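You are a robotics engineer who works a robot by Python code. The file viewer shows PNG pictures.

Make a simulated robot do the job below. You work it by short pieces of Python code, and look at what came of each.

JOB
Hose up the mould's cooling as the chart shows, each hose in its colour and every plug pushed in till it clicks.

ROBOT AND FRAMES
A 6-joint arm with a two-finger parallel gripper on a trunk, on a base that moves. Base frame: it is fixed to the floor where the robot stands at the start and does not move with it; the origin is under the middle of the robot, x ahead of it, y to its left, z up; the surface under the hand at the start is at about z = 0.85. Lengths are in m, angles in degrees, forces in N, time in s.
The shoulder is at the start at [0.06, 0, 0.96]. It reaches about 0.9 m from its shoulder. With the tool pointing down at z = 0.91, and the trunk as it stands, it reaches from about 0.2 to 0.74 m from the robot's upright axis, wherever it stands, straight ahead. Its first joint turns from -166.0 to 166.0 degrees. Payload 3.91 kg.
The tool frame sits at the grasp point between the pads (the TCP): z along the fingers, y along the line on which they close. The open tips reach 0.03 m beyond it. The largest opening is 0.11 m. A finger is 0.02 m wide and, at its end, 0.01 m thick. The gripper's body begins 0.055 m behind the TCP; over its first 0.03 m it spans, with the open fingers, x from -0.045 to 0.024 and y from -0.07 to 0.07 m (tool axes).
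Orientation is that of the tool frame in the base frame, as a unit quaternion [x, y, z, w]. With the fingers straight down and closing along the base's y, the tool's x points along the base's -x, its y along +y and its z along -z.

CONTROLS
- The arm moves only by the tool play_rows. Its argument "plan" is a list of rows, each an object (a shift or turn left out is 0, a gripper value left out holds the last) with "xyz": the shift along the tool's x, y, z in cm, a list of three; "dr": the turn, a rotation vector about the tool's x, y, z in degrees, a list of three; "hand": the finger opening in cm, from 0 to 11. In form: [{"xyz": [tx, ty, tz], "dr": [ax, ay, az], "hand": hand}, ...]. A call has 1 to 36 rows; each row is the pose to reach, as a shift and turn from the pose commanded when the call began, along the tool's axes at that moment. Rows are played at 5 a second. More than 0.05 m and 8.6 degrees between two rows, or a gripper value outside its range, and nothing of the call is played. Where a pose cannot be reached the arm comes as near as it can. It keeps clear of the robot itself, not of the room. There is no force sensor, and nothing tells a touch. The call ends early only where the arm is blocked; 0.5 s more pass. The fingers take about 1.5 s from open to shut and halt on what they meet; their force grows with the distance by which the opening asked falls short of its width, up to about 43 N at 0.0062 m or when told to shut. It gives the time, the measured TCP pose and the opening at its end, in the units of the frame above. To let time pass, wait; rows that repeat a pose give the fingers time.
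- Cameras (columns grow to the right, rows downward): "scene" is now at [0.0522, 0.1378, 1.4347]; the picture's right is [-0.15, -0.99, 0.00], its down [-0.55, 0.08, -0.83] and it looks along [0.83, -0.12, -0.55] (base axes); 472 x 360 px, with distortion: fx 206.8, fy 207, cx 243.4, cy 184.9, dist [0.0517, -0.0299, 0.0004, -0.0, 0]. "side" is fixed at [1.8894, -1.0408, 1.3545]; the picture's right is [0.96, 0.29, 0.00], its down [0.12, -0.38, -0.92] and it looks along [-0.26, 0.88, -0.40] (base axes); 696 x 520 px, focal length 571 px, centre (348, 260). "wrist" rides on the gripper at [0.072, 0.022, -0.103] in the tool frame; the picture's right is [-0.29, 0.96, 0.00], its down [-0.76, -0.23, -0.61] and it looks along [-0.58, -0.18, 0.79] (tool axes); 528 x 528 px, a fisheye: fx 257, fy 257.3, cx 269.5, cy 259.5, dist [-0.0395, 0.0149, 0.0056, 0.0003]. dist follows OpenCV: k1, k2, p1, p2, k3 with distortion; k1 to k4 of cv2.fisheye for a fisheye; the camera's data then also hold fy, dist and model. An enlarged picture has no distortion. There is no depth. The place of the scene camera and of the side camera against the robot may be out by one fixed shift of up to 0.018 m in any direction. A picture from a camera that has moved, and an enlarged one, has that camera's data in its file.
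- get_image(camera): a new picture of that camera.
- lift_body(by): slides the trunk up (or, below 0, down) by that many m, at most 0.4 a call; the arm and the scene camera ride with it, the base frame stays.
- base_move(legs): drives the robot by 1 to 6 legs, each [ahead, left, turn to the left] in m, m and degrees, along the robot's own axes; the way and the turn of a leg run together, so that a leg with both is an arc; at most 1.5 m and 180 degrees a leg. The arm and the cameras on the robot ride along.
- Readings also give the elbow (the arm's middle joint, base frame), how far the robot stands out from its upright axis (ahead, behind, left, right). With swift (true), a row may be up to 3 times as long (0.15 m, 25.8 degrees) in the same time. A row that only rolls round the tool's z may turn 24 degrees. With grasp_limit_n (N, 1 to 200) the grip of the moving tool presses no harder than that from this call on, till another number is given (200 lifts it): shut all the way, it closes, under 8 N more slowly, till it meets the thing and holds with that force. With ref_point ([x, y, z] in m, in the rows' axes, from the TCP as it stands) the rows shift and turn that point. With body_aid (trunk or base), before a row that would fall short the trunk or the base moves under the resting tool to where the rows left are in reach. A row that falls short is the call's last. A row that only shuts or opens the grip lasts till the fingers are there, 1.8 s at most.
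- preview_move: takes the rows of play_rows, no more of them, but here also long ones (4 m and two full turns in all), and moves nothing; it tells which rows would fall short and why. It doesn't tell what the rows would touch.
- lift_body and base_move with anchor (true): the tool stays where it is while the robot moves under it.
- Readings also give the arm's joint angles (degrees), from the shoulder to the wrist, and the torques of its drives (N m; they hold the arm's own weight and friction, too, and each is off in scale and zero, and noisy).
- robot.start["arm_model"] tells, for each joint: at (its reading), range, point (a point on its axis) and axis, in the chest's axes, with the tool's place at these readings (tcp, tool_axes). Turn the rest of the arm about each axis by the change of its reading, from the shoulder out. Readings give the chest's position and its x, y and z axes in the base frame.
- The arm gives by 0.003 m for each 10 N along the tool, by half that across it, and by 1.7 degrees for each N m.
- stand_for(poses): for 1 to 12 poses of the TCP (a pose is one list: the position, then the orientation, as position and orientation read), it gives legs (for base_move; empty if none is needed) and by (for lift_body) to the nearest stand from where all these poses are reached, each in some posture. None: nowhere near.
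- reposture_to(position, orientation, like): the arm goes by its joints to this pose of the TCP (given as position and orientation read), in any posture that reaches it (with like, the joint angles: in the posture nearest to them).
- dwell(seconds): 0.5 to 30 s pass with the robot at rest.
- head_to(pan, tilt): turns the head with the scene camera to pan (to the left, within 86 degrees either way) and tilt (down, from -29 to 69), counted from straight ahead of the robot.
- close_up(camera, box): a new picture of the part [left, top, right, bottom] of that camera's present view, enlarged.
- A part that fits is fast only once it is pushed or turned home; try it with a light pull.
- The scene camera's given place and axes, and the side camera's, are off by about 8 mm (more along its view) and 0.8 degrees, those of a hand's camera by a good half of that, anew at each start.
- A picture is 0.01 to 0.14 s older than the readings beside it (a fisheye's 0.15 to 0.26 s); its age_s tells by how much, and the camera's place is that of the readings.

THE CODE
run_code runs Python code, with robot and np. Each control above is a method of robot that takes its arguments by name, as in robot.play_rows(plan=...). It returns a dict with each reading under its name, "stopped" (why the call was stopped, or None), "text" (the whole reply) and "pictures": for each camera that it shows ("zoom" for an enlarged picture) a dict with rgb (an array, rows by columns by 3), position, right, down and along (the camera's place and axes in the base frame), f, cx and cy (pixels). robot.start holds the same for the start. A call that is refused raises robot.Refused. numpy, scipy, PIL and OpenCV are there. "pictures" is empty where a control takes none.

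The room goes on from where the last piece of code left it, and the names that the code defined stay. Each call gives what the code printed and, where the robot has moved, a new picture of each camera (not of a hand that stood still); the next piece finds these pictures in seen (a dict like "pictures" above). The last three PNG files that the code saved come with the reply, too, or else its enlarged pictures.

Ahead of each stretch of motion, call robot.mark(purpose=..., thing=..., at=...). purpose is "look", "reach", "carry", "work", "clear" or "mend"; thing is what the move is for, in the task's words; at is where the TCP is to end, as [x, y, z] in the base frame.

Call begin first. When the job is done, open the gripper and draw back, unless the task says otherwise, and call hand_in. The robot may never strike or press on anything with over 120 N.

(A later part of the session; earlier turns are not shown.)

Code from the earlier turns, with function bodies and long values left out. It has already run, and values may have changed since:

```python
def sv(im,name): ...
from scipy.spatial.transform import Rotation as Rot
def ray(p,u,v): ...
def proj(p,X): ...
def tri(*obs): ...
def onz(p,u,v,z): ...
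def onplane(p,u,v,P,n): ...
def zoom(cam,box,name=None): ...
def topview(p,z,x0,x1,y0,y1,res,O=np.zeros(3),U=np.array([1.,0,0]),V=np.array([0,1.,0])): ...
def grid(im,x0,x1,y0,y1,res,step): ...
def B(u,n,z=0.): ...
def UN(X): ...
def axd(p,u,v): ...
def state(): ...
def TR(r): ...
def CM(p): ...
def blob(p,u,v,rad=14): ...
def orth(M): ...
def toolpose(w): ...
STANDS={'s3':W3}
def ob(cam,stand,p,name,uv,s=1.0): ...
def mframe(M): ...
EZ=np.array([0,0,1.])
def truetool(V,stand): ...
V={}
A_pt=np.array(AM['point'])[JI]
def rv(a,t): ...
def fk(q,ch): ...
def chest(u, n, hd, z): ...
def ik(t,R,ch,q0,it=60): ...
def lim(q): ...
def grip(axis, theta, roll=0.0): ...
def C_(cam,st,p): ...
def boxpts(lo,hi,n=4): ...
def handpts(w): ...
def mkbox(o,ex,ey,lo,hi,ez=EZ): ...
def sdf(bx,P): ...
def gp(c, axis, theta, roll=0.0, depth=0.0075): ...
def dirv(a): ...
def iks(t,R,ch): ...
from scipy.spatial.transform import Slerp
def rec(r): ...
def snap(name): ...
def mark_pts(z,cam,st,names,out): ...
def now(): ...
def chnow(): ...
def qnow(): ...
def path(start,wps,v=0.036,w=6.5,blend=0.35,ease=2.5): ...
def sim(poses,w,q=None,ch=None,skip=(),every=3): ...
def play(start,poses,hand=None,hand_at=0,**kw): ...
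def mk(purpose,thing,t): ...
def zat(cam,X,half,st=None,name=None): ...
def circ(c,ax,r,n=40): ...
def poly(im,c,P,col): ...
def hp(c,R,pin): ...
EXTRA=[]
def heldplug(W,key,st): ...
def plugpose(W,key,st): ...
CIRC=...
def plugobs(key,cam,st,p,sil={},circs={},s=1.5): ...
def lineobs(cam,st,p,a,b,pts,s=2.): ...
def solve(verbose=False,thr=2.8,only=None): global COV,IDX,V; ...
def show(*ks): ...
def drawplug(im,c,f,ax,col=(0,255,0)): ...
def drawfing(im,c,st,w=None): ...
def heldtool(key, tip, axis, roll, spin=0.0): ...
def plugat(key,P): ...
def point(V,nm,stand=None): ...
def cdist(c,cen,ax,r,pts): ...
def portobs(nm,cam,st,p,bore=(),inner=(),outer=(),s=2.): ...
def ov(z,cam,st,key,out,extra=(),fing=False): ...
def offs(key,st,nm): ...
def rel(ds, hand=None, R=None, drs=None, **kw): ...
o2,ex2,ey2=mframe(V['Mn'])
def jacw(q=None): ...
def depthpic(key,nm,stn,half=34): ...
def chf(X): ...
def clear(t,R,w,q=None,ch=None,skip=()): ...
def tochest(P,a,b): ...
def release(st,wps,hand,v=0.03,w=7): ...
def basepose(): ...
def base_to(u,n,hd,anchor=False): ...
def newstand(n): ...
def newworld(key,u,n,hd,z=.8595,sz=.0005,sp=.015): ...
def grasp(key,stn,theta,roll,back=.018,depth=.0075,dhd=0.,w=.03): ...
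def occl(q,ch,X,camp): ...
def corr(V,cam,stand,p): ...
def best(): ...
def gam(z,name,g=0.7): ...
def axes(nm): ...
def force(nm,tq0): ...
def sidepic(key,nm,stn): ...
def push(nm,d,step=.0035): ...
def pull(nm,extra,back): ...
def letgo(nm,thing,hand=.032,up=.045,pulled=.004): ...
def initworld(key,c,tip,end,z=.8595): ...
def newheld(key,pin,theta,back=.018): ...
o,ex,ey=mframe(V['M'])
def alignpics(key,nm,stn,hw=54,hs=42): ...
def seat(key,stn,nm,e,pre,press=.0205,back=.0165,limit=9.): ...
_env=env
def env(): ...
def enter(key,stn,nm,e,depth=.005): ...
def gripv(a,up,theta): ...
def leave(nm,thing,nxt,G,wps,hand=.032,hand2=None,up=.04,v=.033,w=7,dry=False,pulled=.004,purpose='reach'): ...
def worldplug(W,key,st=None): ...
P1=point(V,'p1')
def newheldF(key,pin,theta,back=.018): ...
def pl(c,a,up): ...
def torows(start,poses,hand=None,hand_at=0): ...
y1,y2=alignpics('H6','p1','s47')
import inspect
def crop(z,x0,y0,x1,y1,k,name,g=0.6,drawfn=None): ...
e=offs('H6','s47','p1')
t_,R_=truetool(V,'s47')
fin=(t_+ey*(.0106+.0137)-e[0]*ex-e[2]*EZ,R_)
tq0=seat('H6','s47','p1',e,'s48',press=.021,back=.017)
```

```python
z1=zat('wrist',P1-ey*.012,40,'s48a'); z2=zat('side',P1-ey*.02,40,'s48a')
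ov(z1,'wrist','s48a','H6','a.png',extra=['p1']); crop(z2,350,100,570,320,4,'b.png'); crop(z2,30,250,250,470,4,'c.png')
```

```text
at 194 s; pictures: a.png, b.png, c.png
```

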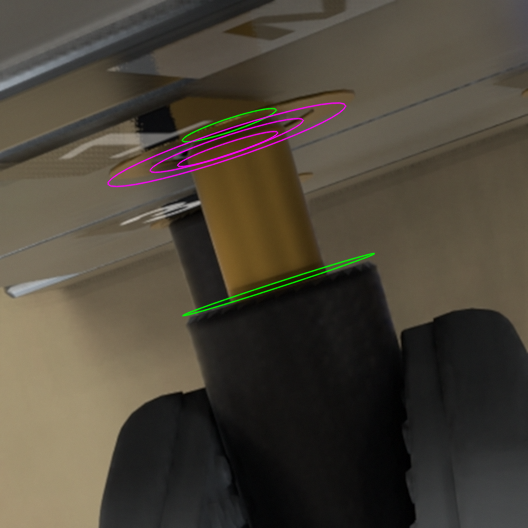

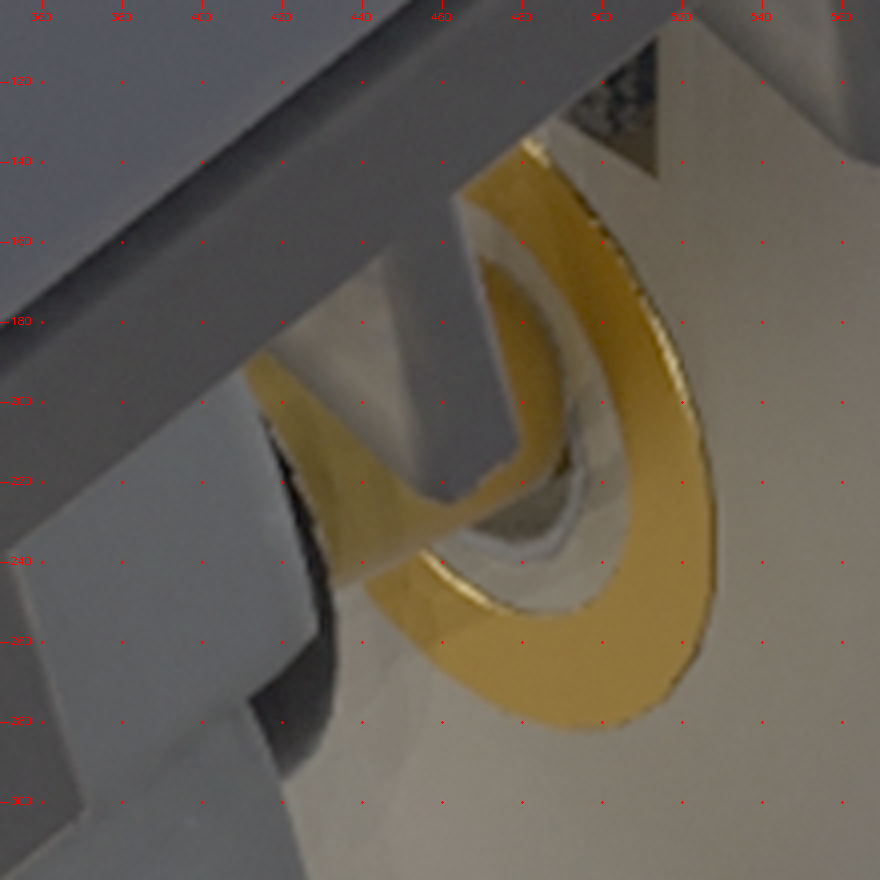

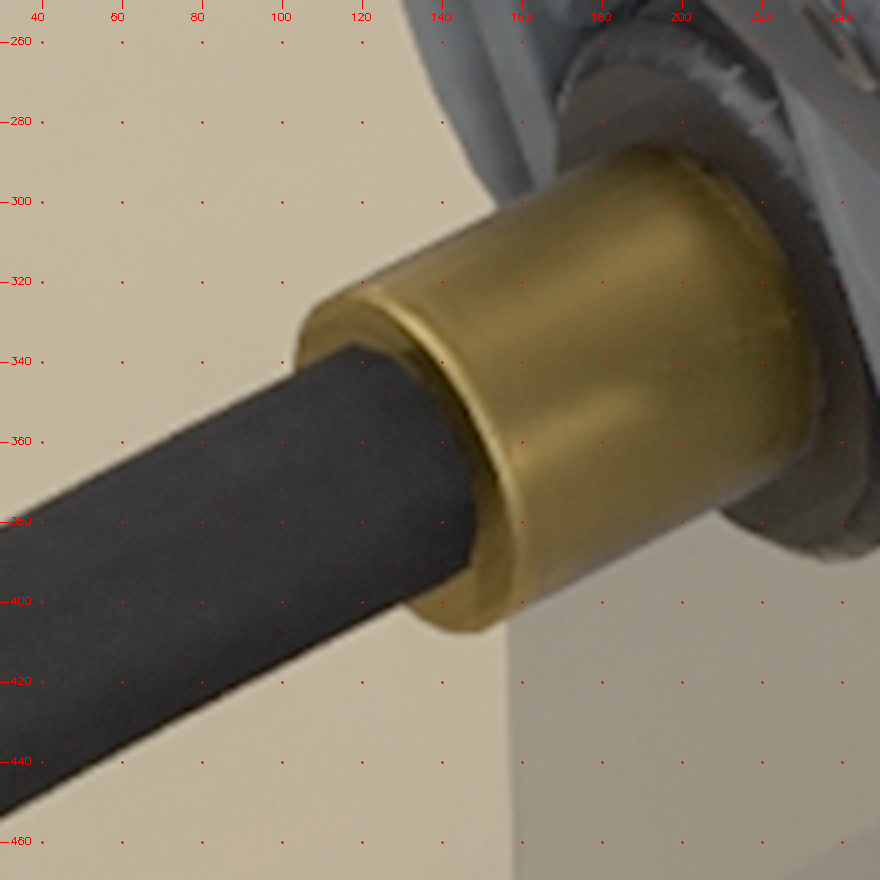

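```python
plugobs('H6','side','s48a',z2,sil={'fer':[(140,311),(170,295),(170,395),(205,377.5)],'nose':[(436,246),(470,227.5)]},circs={'end':[(103.5,338),(117,322),(147,407.5),(160,385),(153,355)],'fer0':[(195,285),(215,297),(231,328),(234,346)],'front':[(434,256),(432,278),(424,292)]})
portobs('p1','side','s48a',z2,bore=[(470,232),(480,234),(490,226)],inner=[(486,253),(506,228),(497,183),(465,245)],outer=[(528,232),(497,282),(460,264),(510,172)])
gam(z1,'a.png')
solve(only=['H6','w_s47','w_s48a'])
show('H6','w_s47','w_s48a'); e0=offs('H6','s47','p1'); e=offs('H6','s48a','p1')
```

```text
rms 1.155
   H6 wrist s47 [ 0.3  1.7  1.5  1.5 -1.3  0.6 -1.7 -1.5  0.1  0.8 -1.8 -3.1]
   H6 wrist s47 [0.8 3.1 1.7 0.2]
   p1 ring wrist s47 [-0.   2.9  0.1 -2.6  0.7 -1.  -0.  -1.2]
H6 [ 0.0185 -0.0001  0.0259  2.7684 -0.0257] +- [0.0002 0.0001 0.0007 0.0067 0.0034]
w_s47 [-0.0001  0.0012 -0.0029 -0.001  -0.0014  0.0008] +- [0.0002 0.0003 0.0006 0.0014 0.0014 0.0017]
w_s48a [-0.0003 -0.0006 -0.001  -0.0017 -0.     -0.0005] +- [0.0003 0.0008 0.0007 0.0014 0.0014 0.0014]
nose - port: right, in, up (mm) [ -2.12 -10.64  -3.11] +- [0.19 0.22 0.3 ] axis right/up (deg) [-1.6 -1.2] +- [0.27 0.35]
nose - port: right, in, up (mm) [ 1.24 -0.43  2.19] +- [0.76 0.63 0.73] axis right/up (deg) [ 0.06 -0.2 ] +- [0.27 0.34]
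at 194 s; pictures: a.png
```

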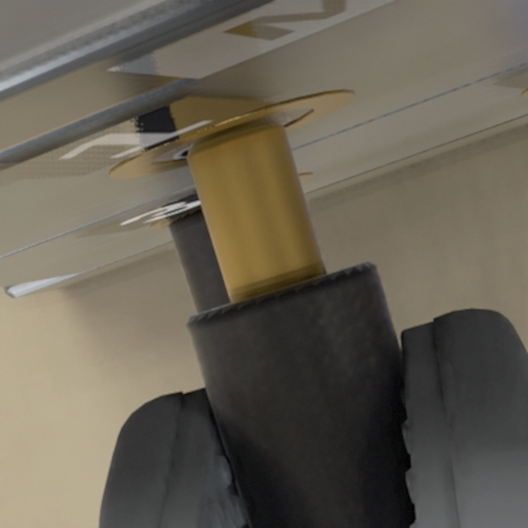

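```python
plugobs('H6','wrist','s48a',z1,sil={'nose':[(189,160),(230,298),(287,130),(325,268)],'sleeve':[(190,332),(204,382),(379,280),(398,340)]})
portobs('p1','wrist','s48a',z1,inner=[(152,163),(314,112)],outer=[(110,174),(354,93),(140,177),(310,93)])
solve(only=['H6','w_s47','w_s48a'])
show('H6','w_s47','w_s48a'); e0=offs('H6','s47','p1'); e=offs('H6','s48a','p1')
ov(z1,'wrist','s48a','H6','a.png',extra=['p1']); ov(z2,'side','s48a','H6','b.png',extra=['p1'])
```

```text
rms 1.243
   H6 wrist s47 [1.2 3.2 1.3 0.1]
   p1 ring wrist s47 [-0.4  1.7  0.8 -2.4 -0.2 -1.8  1.8 -3.5]
   H6 wrist s48a [-0.1  1.3  2.9  1.1 -1.1  0.2 -1.5 -0.4]
H6 [ 0.0182 -0.0001  0.0257  2.7748 -0.0212] +- [0.0002 0.0001 0.0005 0.0064 0.0031]
w_s47 [ 0.0002  0.0013 -0.0028 -0.0011 -0.0014  0.002 ] +- [0.0002 0.0002 0.0006 0.0014 0.0014 0.0021]
w_s48a [-0.0004  0.0011 -0.002  -0.0016 -0.0001 -0.0013] +- [0.0002 0.0002 0.0005 0.0014 0.0014 0.0014]
nose - port: right, in, up (mm) [ -1.88 -10.74  -2.83] +- [0.19 0.18 0.3 ] axis right/up (deg) [-1.34 -0.9 ] +- [0.26 0.33]
nose - port: right, in, up (mm) [0.43 0.63 1.38] +- [0.21 0.18 0.29] axis right/up (deg) [0.43 0.11] +- [0.24 0.33]
at 194 s; pictures: a.png, b.png
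```

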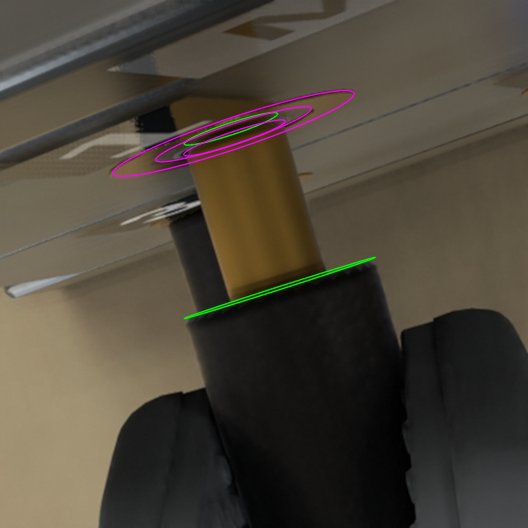

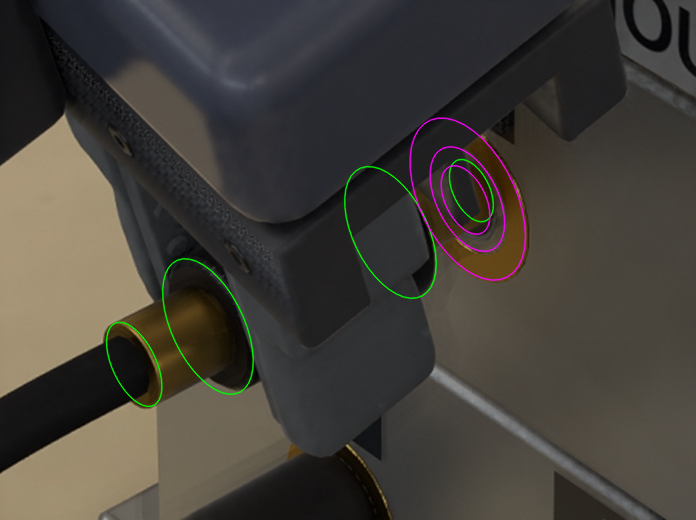

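```python
mk('work','plug into port 1',now()[0]+ey*.013)
lat=-EZ*.0015-ex*.0004
rel([-ey*.003+lat*.4,-ey*.003+lat,-ey*.001+lat,ey*.0005+lat])
force('p1',tq0); _=sidepic('H6','p1','s48b')
```

```text
t 194.7 cam [1.7267 0.5028 0.9871] tcp [1.7281 0.5053 0.9867] grip 0.0165 tq [0.19, -15.11, 0.16, -8.15, 0.41, -0.96, 0.01]
force right,in,up [0.  3.4 1.5]
s48b tool from cam [ 1.7145 -0.5427  0.9871] reading [1.7171, -0.5414, 0.9867] dR [0.2014 0.0792 0.0934]
sleeve front - port by readings (mm) [-0.2 -9.9  1.3] axis right/up [0.4 0.1]
at 195 s; pictures: scene, wrist, side, a.png, b.png
```

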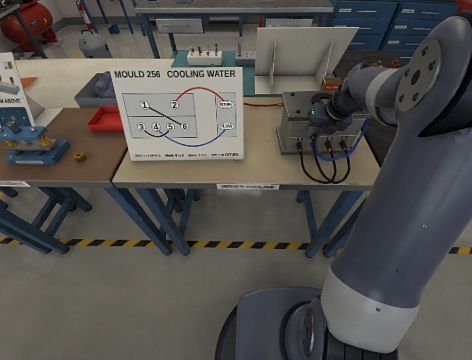

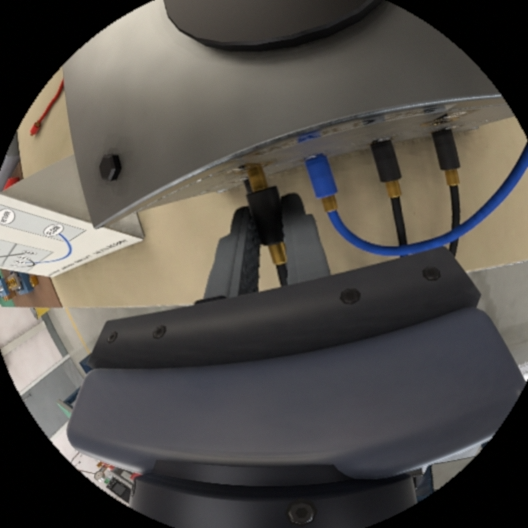

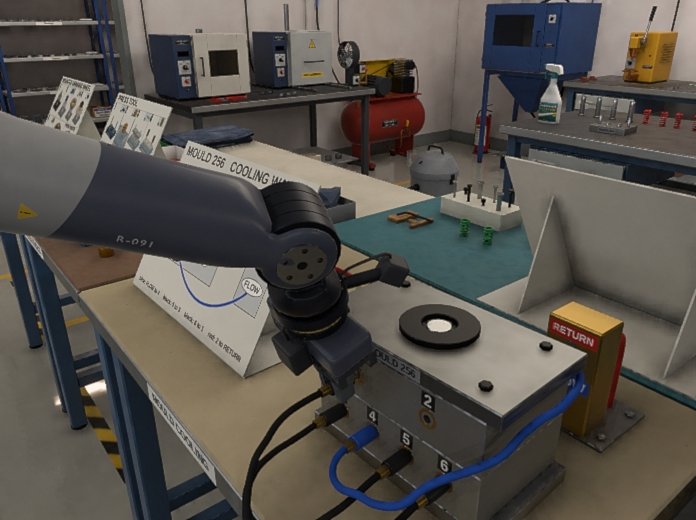

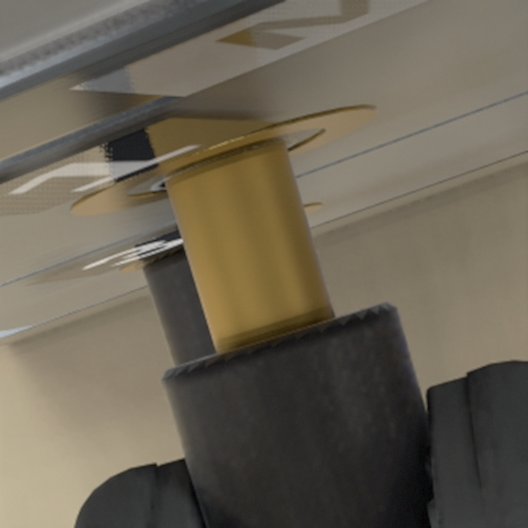

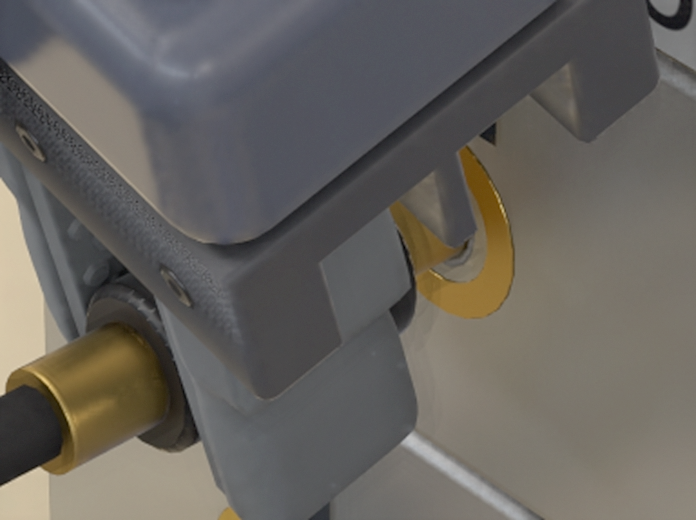

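```python
push('p1',.021); force('p1',tq0); zA,zB=sidepic('H6','p1','s48c'); gam(zA,'c.png')
```

```text
t 196.1 cam [1.7271 0.5138 0.9863] tcp [1.7281 0.5158 0.9885] grip 0.0165 tq [-2.14, -15.54, 0.25, -15.5, 2.04, -5.23, 0.11]
force right,in,up [-0.7 27.4  1.4]
s48c tool from cam [ 1.721  -0.5338  0.9863] reading [1.723, -0.5327, 0.9885] dR [0.0844 0.1654 0.1634]
sleeve front - port by readings (mm) [0.3 0.5 1.3] axis right/up [-0. -1.]
at 196 s; pictures: scene, wrist, side, a.png, b.png, c.png
```

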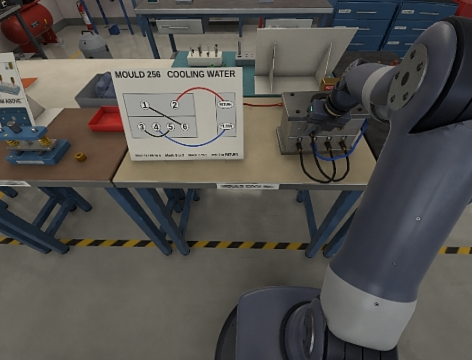

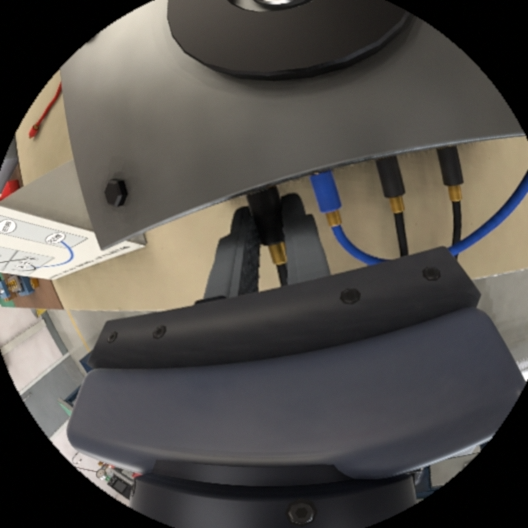

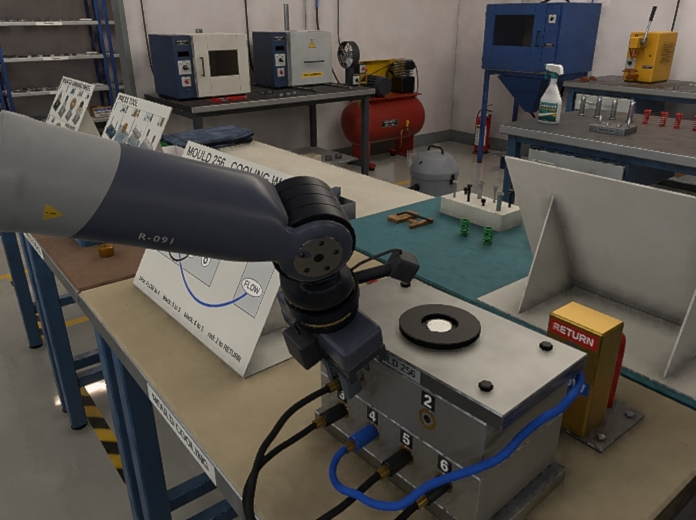

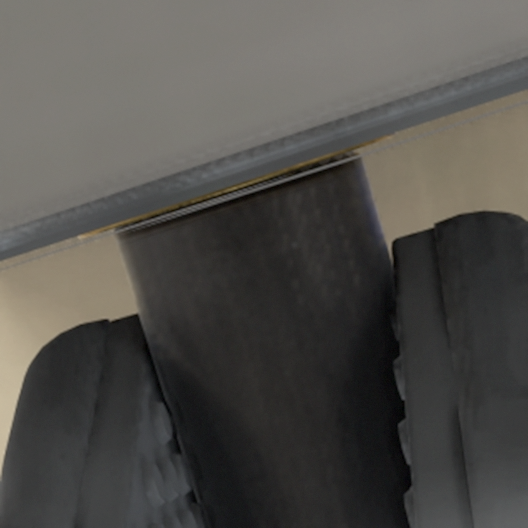

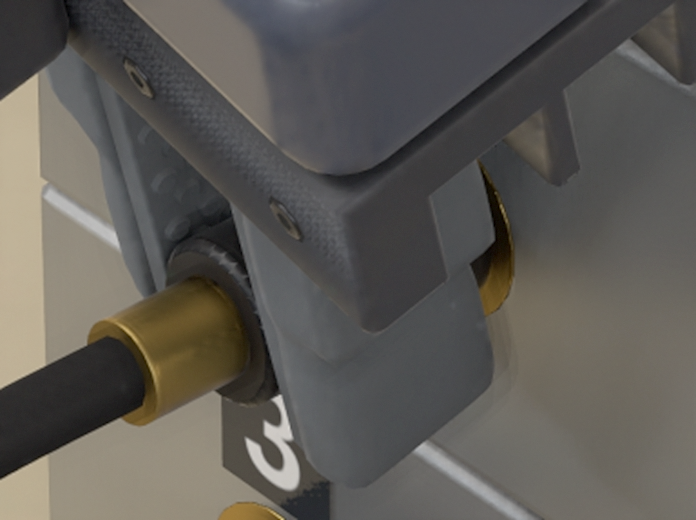

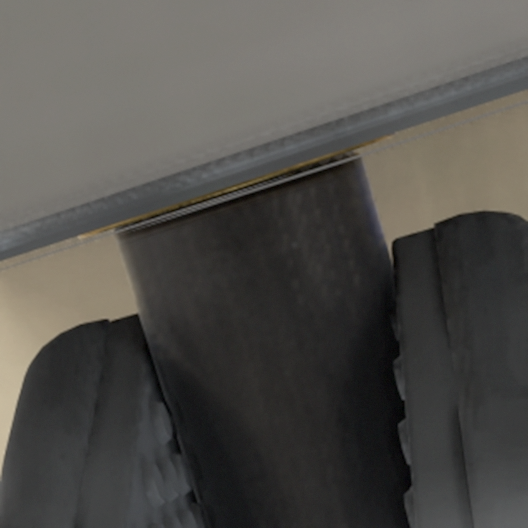

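```python
pull('p1',0,.0165); force('p1',tq0); zA,zB=sidepic('H6','p1','s48d')
```

```text
t 197.0 cam [1.7274 0.5141 0.9872] tcp [1.7281 0.5152 0.9872] grip 0.0165 tq [0.96, -15.35, -0.04, -4.3, 0.04, 0.96, -0.08]
force right,in,up [-0.7 -7.7  1.9]
s48d tool from cam [ 1.7215 -0.5337  0.9872] reading [1.7226, -0.5332, 0.9872] dR [0.0063 0.1196 0.0179]
sleeve front - port by readings (mm) [0.7 0.8 1.8] axis right/up [0.4 0.6]
at 197 s; pictures: scene, wrist, side, a.png, b.png
```

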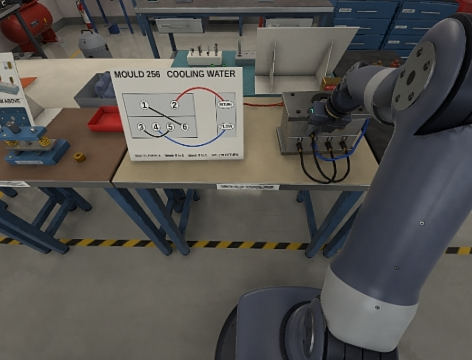

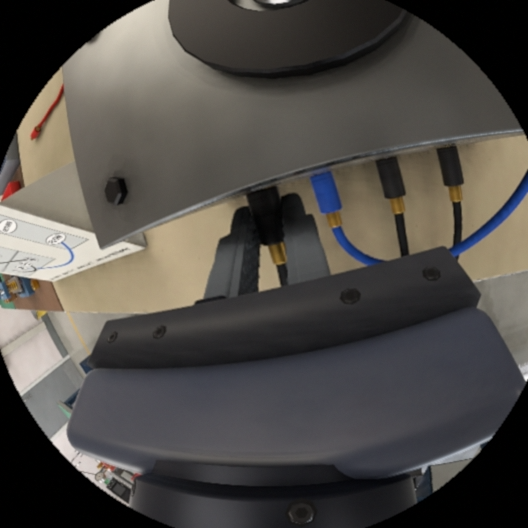

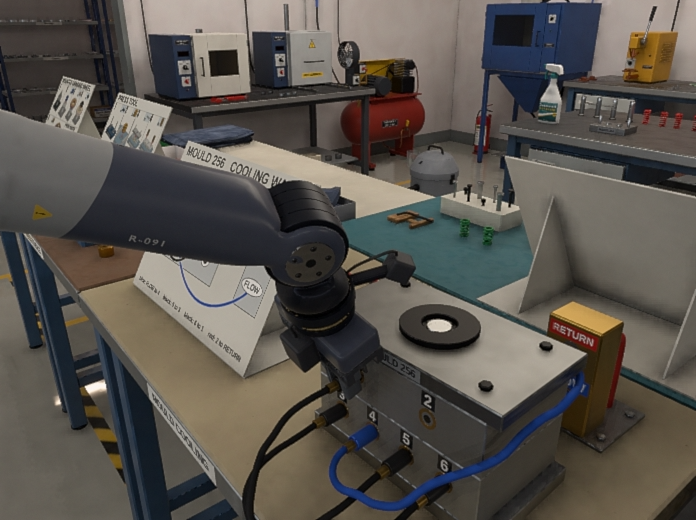

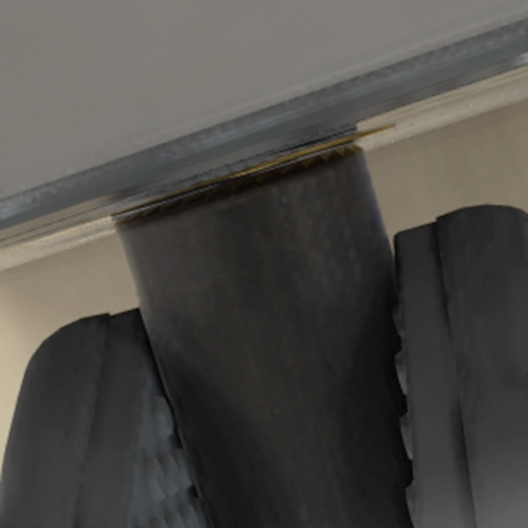

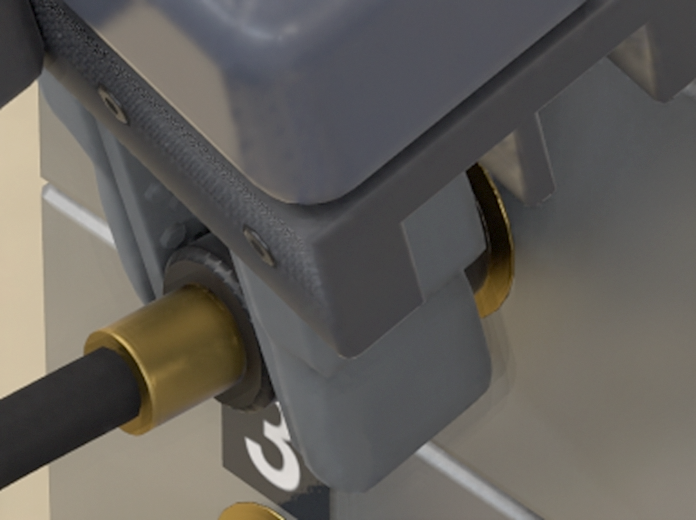

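```python
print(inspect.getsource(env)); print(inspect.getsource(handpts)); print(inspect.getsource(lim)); print(A_pt, [j['range'] for j in robot.start['arm_model']['joints']] if 'joints' in robot.start['arm_model'] else robot.start['arm_model'])
print(basepose(), UN(chnow()[0]))
z=zoom('scene',[255,70,395,200],'a.png'); zs=z
z=zoom('side',[470,270,696,440]); gam(z,'b.png'); zsd=z
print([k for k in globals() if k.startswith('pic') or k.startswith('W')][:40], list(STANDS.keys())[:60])
```

```text
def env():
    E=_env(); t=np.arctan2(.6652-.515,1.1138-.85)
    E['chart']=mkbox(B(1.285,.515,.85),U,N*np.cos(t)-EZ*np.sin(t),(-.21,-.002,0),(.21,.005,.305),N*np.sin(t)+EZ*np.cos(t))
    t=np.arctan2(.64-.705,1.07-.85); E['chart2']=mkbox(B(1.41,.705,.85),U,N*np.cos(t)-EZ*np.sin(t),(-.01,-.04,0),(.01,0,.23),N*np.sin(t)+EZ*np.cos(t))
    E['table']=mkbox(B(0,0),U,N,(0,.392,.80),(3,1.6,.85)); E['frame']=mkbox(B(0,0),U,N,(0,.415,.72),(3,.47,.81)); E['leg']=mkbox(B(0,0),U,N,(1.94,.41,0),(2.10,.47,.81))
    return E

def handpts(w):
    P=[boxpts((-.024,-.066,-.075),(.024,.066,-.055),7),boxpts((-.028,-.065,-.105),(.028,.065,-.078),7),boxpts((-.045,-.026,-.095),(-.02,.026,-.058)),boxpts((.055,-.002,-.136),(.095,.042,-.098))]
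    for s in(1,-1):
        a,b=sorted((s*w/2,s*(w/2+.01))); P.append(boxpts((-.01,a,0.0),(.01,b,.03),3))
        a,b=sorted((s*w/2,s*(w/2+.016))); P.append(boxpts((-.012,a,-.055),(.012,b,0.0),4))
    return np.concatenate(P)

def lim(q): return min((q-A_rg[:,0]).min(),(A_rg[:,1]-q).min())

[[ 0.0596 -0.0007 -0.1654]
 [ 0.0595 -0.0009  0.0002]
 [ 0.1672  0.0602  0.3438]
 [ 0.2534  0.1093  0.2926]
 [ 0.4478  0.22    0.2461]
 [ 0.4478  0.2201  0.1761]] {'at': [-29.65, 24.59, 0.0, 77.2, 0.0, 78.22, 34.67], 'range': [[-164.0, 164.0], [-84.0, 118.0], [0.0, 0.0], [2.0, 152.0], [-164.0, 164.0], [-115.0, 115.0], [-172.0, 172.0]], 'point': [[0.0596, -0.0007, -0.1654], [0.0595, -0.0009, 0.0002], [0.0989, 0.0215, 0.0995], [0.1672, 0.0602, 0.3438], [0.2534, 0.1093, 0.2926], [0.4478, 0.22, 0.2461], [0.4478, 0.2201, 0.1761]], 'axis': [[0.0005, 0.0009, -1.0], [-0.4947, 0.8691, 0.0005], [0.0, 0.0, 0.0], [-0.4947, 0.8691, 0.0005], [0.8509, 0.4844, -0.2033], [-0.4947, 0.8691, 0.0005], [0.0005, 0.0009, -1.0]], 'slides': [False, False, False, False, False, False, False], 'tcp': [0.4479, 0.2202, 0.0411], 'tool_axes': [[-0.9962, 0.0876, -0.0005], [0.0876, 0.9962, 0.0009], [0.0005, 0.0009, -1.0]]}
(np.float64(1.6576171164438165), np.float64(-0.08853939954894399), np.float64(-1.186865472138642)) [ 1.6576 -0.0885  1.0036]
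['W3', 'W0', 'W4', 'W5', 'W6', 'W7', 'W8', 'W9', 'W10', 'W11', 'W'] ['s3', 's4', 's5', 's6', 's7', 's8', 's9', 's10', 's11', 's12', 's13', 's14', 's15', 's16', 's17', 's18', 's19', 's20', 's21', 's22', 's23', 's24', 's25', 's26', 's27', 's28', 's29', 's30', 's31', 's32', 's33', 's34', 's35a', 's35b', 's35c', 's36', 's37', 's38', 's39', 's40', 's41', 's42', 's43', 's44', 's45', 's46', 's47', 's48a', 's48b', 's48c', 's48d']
at 197 s; pictures: a.png, b.png
```

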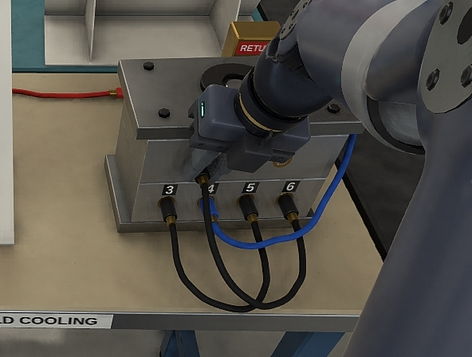

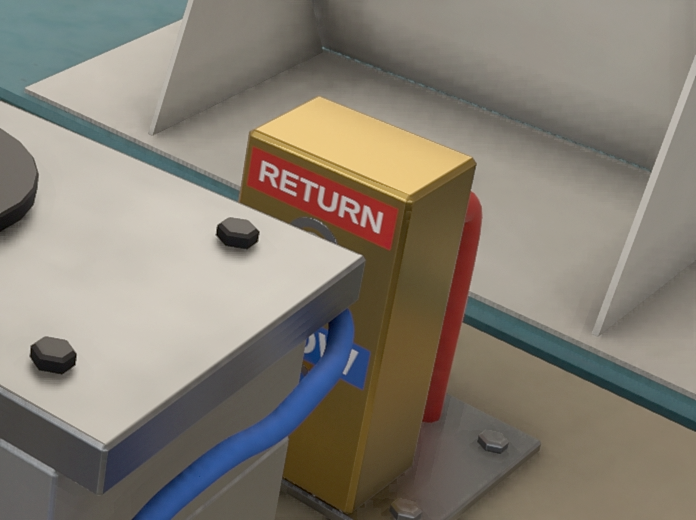

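```python
cs=C_('scene',None,zs)
for px in[(265,309),(228,311)]:
    print([UN(onz(cs,*px,z_)) for z_ in(.87,.89,.92)])
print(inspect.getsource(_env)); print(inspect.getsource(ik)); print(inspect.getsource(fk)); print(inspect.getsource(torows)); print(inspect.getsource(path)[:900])
print([k for k in V if k[:2] not in('w_','c_')])
RET=point(V,'RET'); P2=point(V,'p2'); print(UN(RET),UN(P2),UN(point(V,'FLO')),UN(ey),UN(ey2))
```

```text
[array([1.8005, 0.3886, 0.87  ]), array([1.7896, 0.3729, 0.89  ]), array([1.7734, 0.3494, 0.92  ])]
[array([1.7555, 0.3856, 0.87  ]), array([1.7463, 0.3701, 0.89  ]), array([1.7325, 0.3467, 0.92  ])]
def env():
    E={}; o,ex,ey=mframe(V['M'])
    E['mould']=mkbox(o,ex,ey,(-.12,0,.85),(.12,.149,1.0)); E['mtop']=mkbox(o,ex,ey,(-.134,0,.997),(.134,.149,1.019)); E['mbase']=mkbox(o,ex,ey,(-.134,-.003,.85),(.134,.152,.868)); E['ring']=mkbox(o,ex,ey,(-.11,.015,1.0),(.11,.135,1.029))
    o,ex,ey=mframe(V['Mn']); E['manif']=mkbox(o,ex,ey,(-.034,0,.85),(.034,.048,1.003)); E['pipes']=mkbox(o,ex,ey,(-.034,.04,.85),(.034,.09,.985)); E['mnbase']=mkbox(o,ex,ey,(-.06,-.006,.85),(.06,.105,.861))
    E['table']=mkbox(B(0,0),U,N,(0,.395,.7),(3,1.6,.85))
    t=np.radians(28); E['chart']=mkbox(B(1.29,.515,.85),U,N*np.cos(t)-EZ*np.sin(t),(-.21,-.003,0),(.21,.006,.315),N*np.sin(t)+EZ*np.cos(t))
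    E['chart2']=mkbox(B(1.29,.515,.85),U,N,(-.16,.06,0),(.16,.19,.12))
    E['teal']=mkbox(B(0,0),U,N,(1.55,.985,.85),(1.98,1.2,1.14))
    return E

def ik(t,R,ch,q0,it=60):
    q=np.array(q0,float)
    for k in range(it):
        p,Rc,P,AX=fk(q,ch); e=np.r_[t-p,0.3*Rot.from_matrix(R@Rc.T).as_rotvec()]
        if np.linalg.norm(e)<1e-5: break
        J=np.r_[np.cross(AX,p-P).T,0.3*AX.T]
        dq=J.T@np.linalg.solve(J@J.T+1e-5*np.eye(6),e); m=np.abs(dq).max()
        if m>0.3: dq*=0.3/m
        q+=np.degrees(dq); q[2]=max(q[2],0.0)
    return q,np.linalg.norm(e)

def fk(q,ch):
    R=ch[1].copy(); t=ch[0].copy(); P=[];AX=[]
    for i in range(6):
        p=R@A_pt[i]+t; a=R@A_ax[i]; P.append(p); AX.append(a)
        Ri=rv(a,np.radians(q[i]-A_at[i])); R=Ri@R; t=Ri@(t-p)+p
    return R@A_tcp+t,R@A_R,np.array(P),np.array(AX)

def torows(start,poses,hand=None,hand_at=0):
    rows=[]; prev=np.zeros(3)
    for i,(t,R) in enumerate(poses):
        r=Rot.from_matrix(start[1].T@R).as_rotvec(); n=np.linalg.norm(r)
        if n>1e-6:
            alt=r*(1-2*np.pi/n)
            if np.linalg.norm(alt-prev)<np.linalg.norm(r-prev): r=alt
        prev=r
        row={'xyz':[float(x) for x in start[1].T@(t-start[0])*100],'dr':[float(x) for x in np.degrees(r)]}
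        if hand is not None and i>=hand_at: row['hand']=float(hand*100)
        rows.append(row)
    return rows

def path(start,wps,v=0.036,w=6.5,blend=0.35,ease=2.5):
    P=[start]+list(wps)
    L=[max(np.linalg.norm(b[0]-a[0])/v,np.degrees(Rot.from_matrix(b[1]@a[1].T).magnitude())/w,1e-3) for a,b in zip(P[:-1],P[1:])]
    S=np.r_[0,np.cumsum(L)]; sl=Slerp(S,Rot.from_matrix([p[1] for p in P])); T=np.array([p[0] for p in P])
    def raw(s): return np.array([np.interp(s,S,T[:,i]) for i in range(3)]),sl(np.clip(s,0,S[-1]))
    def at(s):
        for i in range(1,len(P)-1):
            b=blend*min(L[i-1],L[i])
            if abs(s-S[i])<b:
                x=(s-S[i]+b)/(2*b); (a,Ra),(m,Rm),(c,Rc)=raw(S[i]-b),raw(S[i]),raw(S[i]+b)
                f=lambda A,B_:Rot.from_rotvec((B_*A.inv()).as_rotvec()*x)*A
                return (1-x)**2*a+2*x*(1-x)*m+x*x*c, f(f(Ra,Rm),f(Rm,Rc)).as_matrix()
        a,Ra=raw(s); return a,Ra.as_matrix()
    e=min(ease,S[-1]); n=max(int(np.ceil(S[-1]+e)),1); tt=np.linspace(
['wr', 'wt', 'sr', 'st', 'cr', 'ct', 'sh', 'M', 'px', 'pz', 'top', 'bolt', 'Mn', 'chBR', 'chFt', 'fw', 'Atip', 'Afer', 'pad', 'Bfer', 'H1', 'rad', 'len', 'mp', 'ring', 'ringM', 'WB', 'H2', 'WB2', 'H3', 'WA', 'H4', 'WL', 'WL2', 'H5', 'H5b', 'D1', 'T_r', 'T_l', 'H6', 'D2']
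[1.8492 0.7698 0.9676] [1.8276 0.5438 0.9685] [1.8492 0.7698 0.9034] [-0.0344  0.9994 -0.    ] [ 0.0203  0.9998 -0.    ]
at 197 s; pictures: none, as the robot has not moved
```

```python
newheld('H7',np.array([0,0,.0225]),85); newheldF('H8',np.array([0,0,.0225]),80)
cR=B(1.687,.869,.8595)
for (bu,bn,tz) in[(1.72,.13,1.139),(1.76,.13,1.139),(1.68,.13,1.139)]:
    ch=chest(bu,bn,0,tz); print('stand',bu,bn)
    T={'G1':gp(cR,dirv(0),85,0),'G1r':gp(cR,dirv(0),85,10),'lift':heldtool('H7',B(1.72,.8,1.52),dirv(40),0),'liftT':heldtool('H7',B(1.72,.8,1.55),dirv(60)*.7+EZ*.7,0),
       'over':heldtool('H7',B(2.05,.6,1.52),dirv(150),0),'touch':heldtool('H7',B(2.08,.6,1.33),dirv(150),0),'side':heldtool('H7',B(1.92,.75,1.0),dirv(150),0),'RET':heldtool('H7',RET+ey2*.0137,ey2,0),
       'G2':heldtool('H8',B(2.22,.5,.86),dirv(-30),180),'G2b':heldtool('H8',B(2.28,.68,.86),dirv(-5),180),'m1':heldtool('H8',B(2.0,.4,1.0),dirv(-110),180),'m2':heldtool('H8',B(1.85,.42,1.0),dirv(-190),180),'P2':heldtool('H8',P2+ey*.0137,ey,180),'P2r':heldtool('H8',P2+ey*.0137,ey,192)}
    for k,(t,R) in T.items():
        s=iks(t,R,ch); print('  ',k,UN(t),[np.round(q).astype(int).tolist() for q in s if abs(q[3])<100][:2],clear(t,R,.018,s[0],ch)[:2] if s else '')
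```

```text
stand 1.72 0.13
   G1 [1.685  0.869  0.8828] [[-5, 86, 17, -5, 77, 96]] [(0.002, 'table', 'hand'), (0.05, 'teal', 'hand')]
   G1r [1.685  0.865  0.8824] [[-5, 77, 37, -7, 56, 99]] [(-0.0012, 'table', 'hand'), (0.0642, 'teal', 'hand')]
   lift [1.694  0.7782 1.5424] [] 
   liftT [1.7001 0.7655 1.5419] [] 
   over [2.0793 0.5831 1.5424] [] 
   touch [2.1093 0.5831 1.3524] [] 
   side [1.9493 0.7331 1.0224] [[25, 55, 55, 5, 69, -86]] [(0.0317, 'mtop', 'hand'), (0.0479, 'mould', 'hand')]
   RET [1.8488 0.7496 0.99  ] [[13, 54, 65, 1, 57, -13]] [(0.0088, 'manif', 'hand'), (0.0343, 'mtop', 'hand')]
   G2 [2.189  0.5179 0.8822] [[52, 65, 64, -13, 48, -103]] [(0.0009, 'table', 'hand'), (0.0504, 'frame', 'hand')]
   G2b [2.2443 0.6831 0.8822] [[45, 93, 2, -8, 78, -128]] [(0.0009, 'table', 'hand'), (0.0946, 'mtop', 'elbow')]
   m1 [2.0123 0.4337 1.0222] [[48, 33, 97, -5, 59, -24]] [(0.0953, 'mtop', 'hand'), (0.1143, 'mould', 'hand')]
   m2 [1.8853 0.4138 1.0222] [[42, 19, 118, 11, 48, 50]] [(0.0891, 'mtop', 'hand'), (0.0947, 'ring', 'hand')]
   P2 [1.8284 0.5217 0.9907] [[20, 27, 116, 8, 28, 151]] [(0.0071, 'mould', 'hand'), (0.0111, 'mtop', 'hand')]
   P2r [1.833  0.5218 0.9902] [[28, 29, 113, 25, 38, 131]] [(0.0071, 'mould', 'hand'), (0.0103, 'mtop', 'hand')]
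stand 1.76 0.13
   G1 [1.685  0.869  0.8828] [[-8, 88, 14, -5, 79, 99]] [(0.002, 'table', 'hand'), (0.05, 'teal', 'hand')]
   G1r [1.685  0.865  0.8824] [[-8, 78, 35, -8, 58, 102]] [(-0.0012, 'table', 'hand'), (0.0642, 'teal', 'hand')]
   lift [1.694  0.7782 1.5424] [] 
   liftT [1.7001 0.7655 1.5419] [] 
   over [2.0793 0.5831 1.5424] [] 
   touch [2.1093 0.5831 1.3524] [] 
   side [1.9493 0.7331 1.0224] [[21, 53, 59, 5, 67, -83]] [(0.0317, 'mtop', 'hand'), (0.0479, 'mould', 'hand')]
   RET [1.8488 0.7496 0.99  ] [[9, 53, 67, 1, 56, -8]] [(0.0088, 'manif', 'hand'), (0.0343, 'mtop', 'hand')]
   G2 [2.189  0.5179 0.8822] [[49, 62, 72, -14, 44, -99]] [(0.0009, 'table', 'hand'), (0.0504, 'frame', 'hand')]
   G2b [2.2443 0.6831 0.8822] [[42, 83, 25, -9, 67, -124]] [(0.0009, 'table', 'hand'), (0.1568, 'mtop', 'elbow')]
   m1 [2.0123 0.4337 1.0222] [[44, 29, 102, -5, 57, -21]] [(0.0953, 'mtop', 'hand'), (0.1143, 'mould', 'hand')]
   m2 [1.8853 0.4138 1.0222] [[36, 16, 123, 12, 46, 55]] [(0.0891, 'mtop', 'hand'), (0.0947, 'ring', 'hand')]
   P2 [1.8284 0.5217 0.9907] [[13, 25, 118, 6, 27, 160]] [(0.0071, 'mould', 'hand'), (0.0111, 'mtop', 'hand')]
   P2r [1.833  0.5218 0.9902] [[21, 28, 116, 27, 35, 136]] [(0.0071, 'mould', 'hand'), (0.0103, 'mtop', 'hand')]
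stand 1.68 0.13
   G1 [1.685  0.869  0.8828] [[-1, 86, 18, -5, 76, 92]] [(0.002, 'table', 'hand'), (0.05, 'teal', 'hand')]
   G1r [1.685  0.865  0.8824] [[-1, 77, 38, -6, 56, 95]] [(-0.0012, 'table', 'hand'), (0.0642, 'teal', 'hand')]
   lift [1.694  0.7782 1.5424] [] 
   liftT [1.7001 0.7655 1.5419] [[-8, 36, 7, -28, 93, 25]] [(0.2881, 'table', 'upper'), (0.2986, 'mtop', 'upper')]
   over [2.0793 0.5831 1.5424] [] 
   touch [2.1093 0.5831 1.3524] [] 
   side [1.9493 0.7331 1.0224] [[28, 58, 49, 5, 72, -90]] [(0.0317, 'mtop', 'hand'), (0.0479, 'mould', 'hand')]
   RET [1.8488 0.7496 0.99  ] [[17, 55, 62, 2, 58, -17]] [(0.0088, 'manif', 'hand'), (0.0343, 'mtop', 'hand')]
   G2 [2.189  0.5179 0.8822] [[54, 69, 55, -12, 52, -107]] [(0.0009, 'table', 'hand'), (0.0504, 'frame', 'hand')]
   G2b [2.2443 0.6831 0.8822] [] 
   m1 [2.0123 0.4337 1.0222] [[51, 36, 91, -6, 62, -28]] [(0.0953, 'mtop', 'hand'), (0.1143, 'mould', 'hand')]
   m2 [1.8853 0.4138 1.0222] [[48, 23, 113, 10, 51, 45]] [(0.0891, 'mtop', 'hand'), (0.0947, 'ring', 'hand')]
   P2 [1.8284 0.5217 0.9907] [[27, 28, 113, 9, 30, 144]] [(0.0071, 'mould', 'hand'), (0.0111, 'mtop', 'hand')]
   P2r [1.833  0.5218 0.9902] [[33, 32, 109, 24, 41, 127]] [(0.0071, 'mould', 'hand'), (0.0103, 'mtop', 'hand')]
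at 197 s; pictures: none, as the robot has not moved
```

```python
G1=gp(cR,dirv(0),85,3)
pre=(B(1.66,.54,1.085),G1[1])
leave('p1','black plug in port 1','red hose plug',G1,[pre],hand=.032,dry=True,pulled=.003)
```

```text
0 [1.7347 0.4938 1.0245] [ 13  29  78  19  57 158]  [(0.0263, 'mtop', 'hand'), (0.0266, 'mould', 'hand')]
3 [1.7214 0.502  1.0353] [ 11  31  71  16  64 147]  [(0.0135, 'mtop', 'hand'), (0.0155, 'mould', 'hand')]
6 [1.7057 0.5117 1.048 ] [  8  34  64  11  73 134]  [(0.0019, 'mtop', 'hand'), (0.0145, 'ring', 'hand')]
9 [1.69   0.5214 1.0607] [  4  37  56   6  80 120]  [(0.0051, 'ring', 'hand'), (0.0117, 'mtop', 'hand')]
12 [1.6744 0.5311 1.0734] [  0  40  49   0  87 106]  [(0.0158, 'ring', 'hand'), (0.0253, 'mtop', 'hand')]
15 [1.661  0.5394 1.0842] [-3 42 44 -5 91 93]  [(0.0262, 'ring', 'hand'), (0.0354, 'mtop', 'hand')]
16 [1.66  0.54  1.085] [-3 42 44 -5 91 92]  [(0.0271, 'ring', 'hand'), (0.0361, 'mtop', 'hand')]
rows 17 max joint step 5.0 limit margin 14.1 worst ((0.0019, 'mtop', 'hand'), 6)
at 197 s; pictures: none, as the robot has not moved
```

```python
st=best(); Rm=Slerp([0,1],Rot.from_matrix([st[1],G1[1]]))([.3]).as_matrix()[0]
wps=[(B(1.73,.485,1.075),Rm),(B(1.67,.53,1.095),G1[1])]
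leave('p1','black plug in port 1','red hose plug',G1,wps,hand=.032,dry=True,pulled=.003)
```

```text
0 [1.7355 0.4928 1.026 ] [ 13  29  78  19  57 158]  [(0.0273, 'mtop', 'hand'), (0.0276, 'mould', 'hand')]
3 [1.7321 0.488  1.0561] [ 12  29  72  16  67 146]  [(0.0294, 'mtop', 'hand'), (0.0398, 'mould', 'hand')]
6 [1.7217 0.4912 1.0777] [ 10  30  64  11  76 132]  [(0.0377, 'mtop', 'hand'), (0.0416, 'ring', 'hand')]
9 [1.704  0.5045 1.0837] [  6  34  57   6  83 119]  [(0.0339, 'ring', 'hand'), (0.0377, 'mtop', 'hand')]
12 [1.6863 0.5178 1.0896] [  2  37  51   0  88 104]  [(0.0332, 'ring', 'hand'), (0.0419, 'mtop', 'hand')]
15 [1.6712 0.5291 1.0946] [-2 40 46 -5 91 92]  [(0.0361, 'ring', 'hand'), (0.0458, 'mtop', 'hand')]
16 [1.67  0.53  1.095] [-2 40 45 -5 92 91]  [(0.0365, 'ring', 'hand'), (0.0461, 'mtop', 'hand')]
rows 17 max joint step 5.1 limit margin 14.1 worst ((0.0273, 'mtop', 'hand'), 0)
at 197 s; pictures: none, as the robot has not moved
```

```python
leave('p1','black plug in port 1','red hose plug',G1,wps,hand=.032,pulled=.003)
z=zoom('scene',[255,70,395,200],'a.png')
print(UN(chnow()[0]))
rec(robot.lift_body(by=float(1.139-chnow()[0][2]))); print(UN(chnow()[0]),UN(now()[0]))
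```

```text
rows 17 max joint step 5.1 limit margin 14.1 worst ((0.0273, 'mtop', 'hand'), 0)
t 202.5 at [1.6708 0.5282 1.095 ] err mm [ 0.8404 -1.7545  0.0153] deg [-0.13 -0.05  0.12] grip 0.0322 q [-1.9 40.1 45.  -5.1 92.  90.4]
[ 1.6572 -0.0897  1.0023]
[ 1.6584 -0.0898  1.1401] [1.6696 0.5296 1.2305]
at 205 s; pictures: scene, wrist, side, a.png
```

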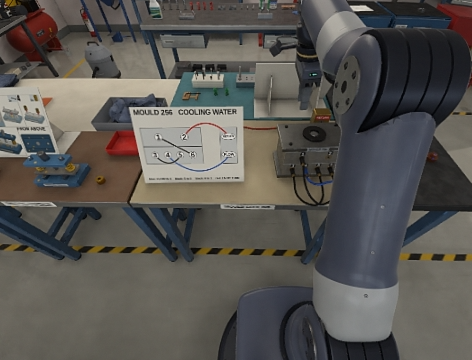

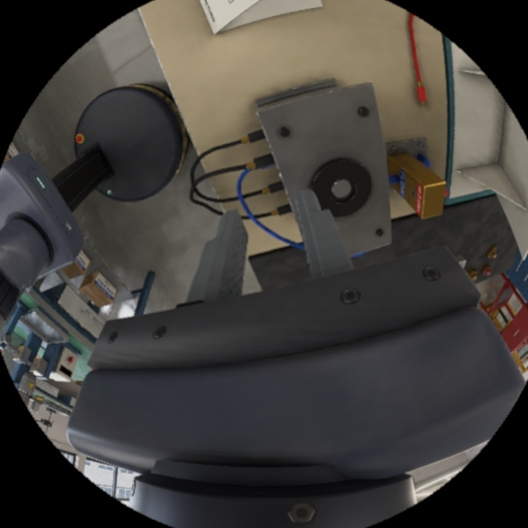

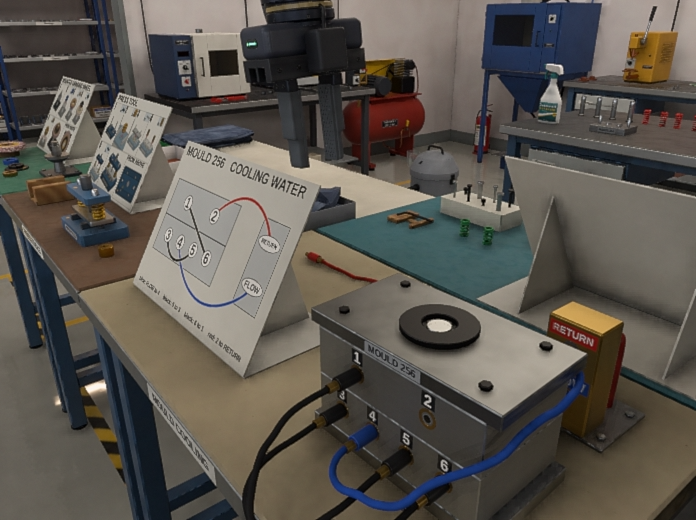

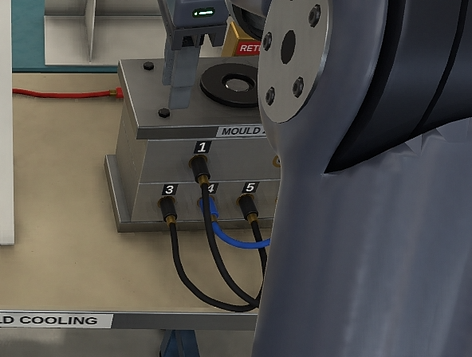

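```python
newstand('s49')
wA=zoom('wrist',[175,115,315,255]); gam(wA,'a.png'); wB=zoom('wrist',[400,190,520,310]); gam(wB,'b.png'); wC=zoom('wrist',[365,120,465,220]); gam(wC,'c.png')
c=C_('wrist','s49',seen['wrist'])
for px in[(192,175),(193,195)]: print([UN(onz(c,*px,z_)) for z_ in(.87,.9,.93)])
for px in[(492,252),(475,272),(487,270),(250,258),(420,214),(262,288)]: print(px,UN(onz(c,*px,.855)))
```

```text
s49 tool from cam [ 1.6821 -0.4887  1.2305] reading [1.684, -0.489, 1.2318] dR [-0.0297  0.1002  0.0072]
[array([1.7341, 0.3817, 0.87  ]), array([1.725 , 0.3923, 0.9   ]), array([1.716 , 0.4029, 0.93  ])]
[array([1.7748, 0.3647, 0.87  ]), array([1.7631, 0.3764, 0.9   ]), array([1.7513, 0.3881, 0.93  ])]
(492, 252) [2.2706 1.2596 0.855 ]
(475, 272) [2.3548 1.1919 0.855 ]
(487, 270) [2.3776 1.2745 0.855 ]
(250, 258) [1.9852 0.4124 0.855 ]
(420, 214) [1.9954 0.8671 0.855 ]
(262, 288) [2.0991 0.406  0.855 ]
at 205 s; pictures: a.png, b.png, c.png
```

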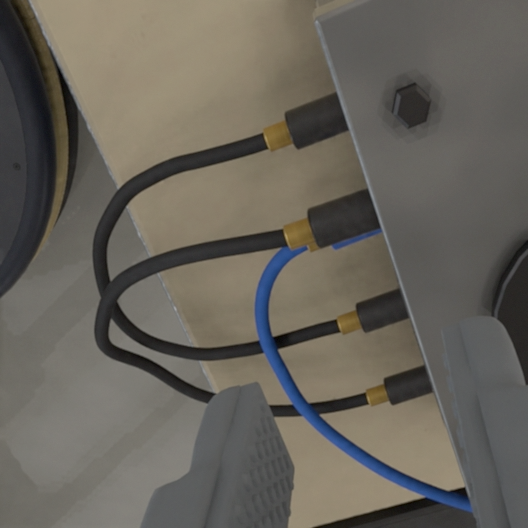

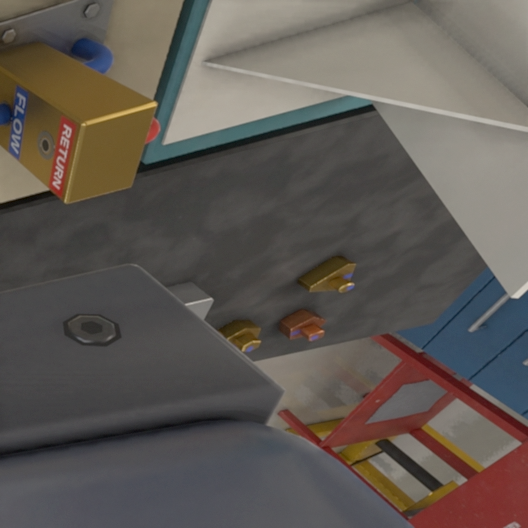

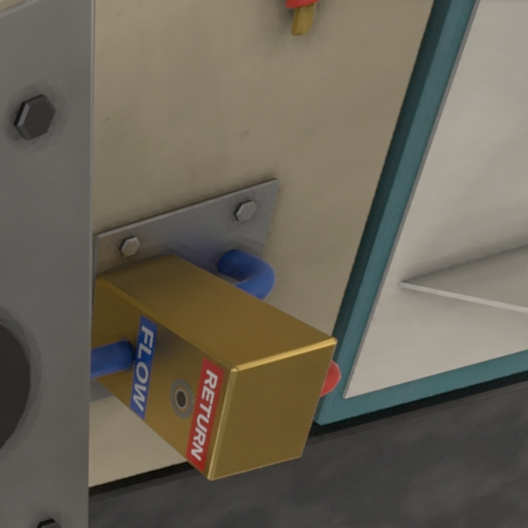

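```python
mk('reach','red hose plug',G1[0])
base_to(1.75,.133,0)
newstand('s50'); print(UN(now()[0]))
w50a=zat('wrist',cR,40,'s50'); gam(w50a,'a.png'); w50b=zat('wrist',RET-ey2*.03,55,'s50'); gam(w50b,'b.png')
sc50=robot.get_image(camera='scene')['pictures']['scene']
```

```text
base [1.749 0.133 0.034] t 206.8
s50 tool from cam [ 1.8715 -0.3467  1.2316] reading [1.8727, -0.3474, 1.232] dR [ 0.0245  0.1338 -0.1048]
[1.7481 0.7531 1.2316]
at 207 s; pictures: scene, wrist, side, a.png, b.png
```

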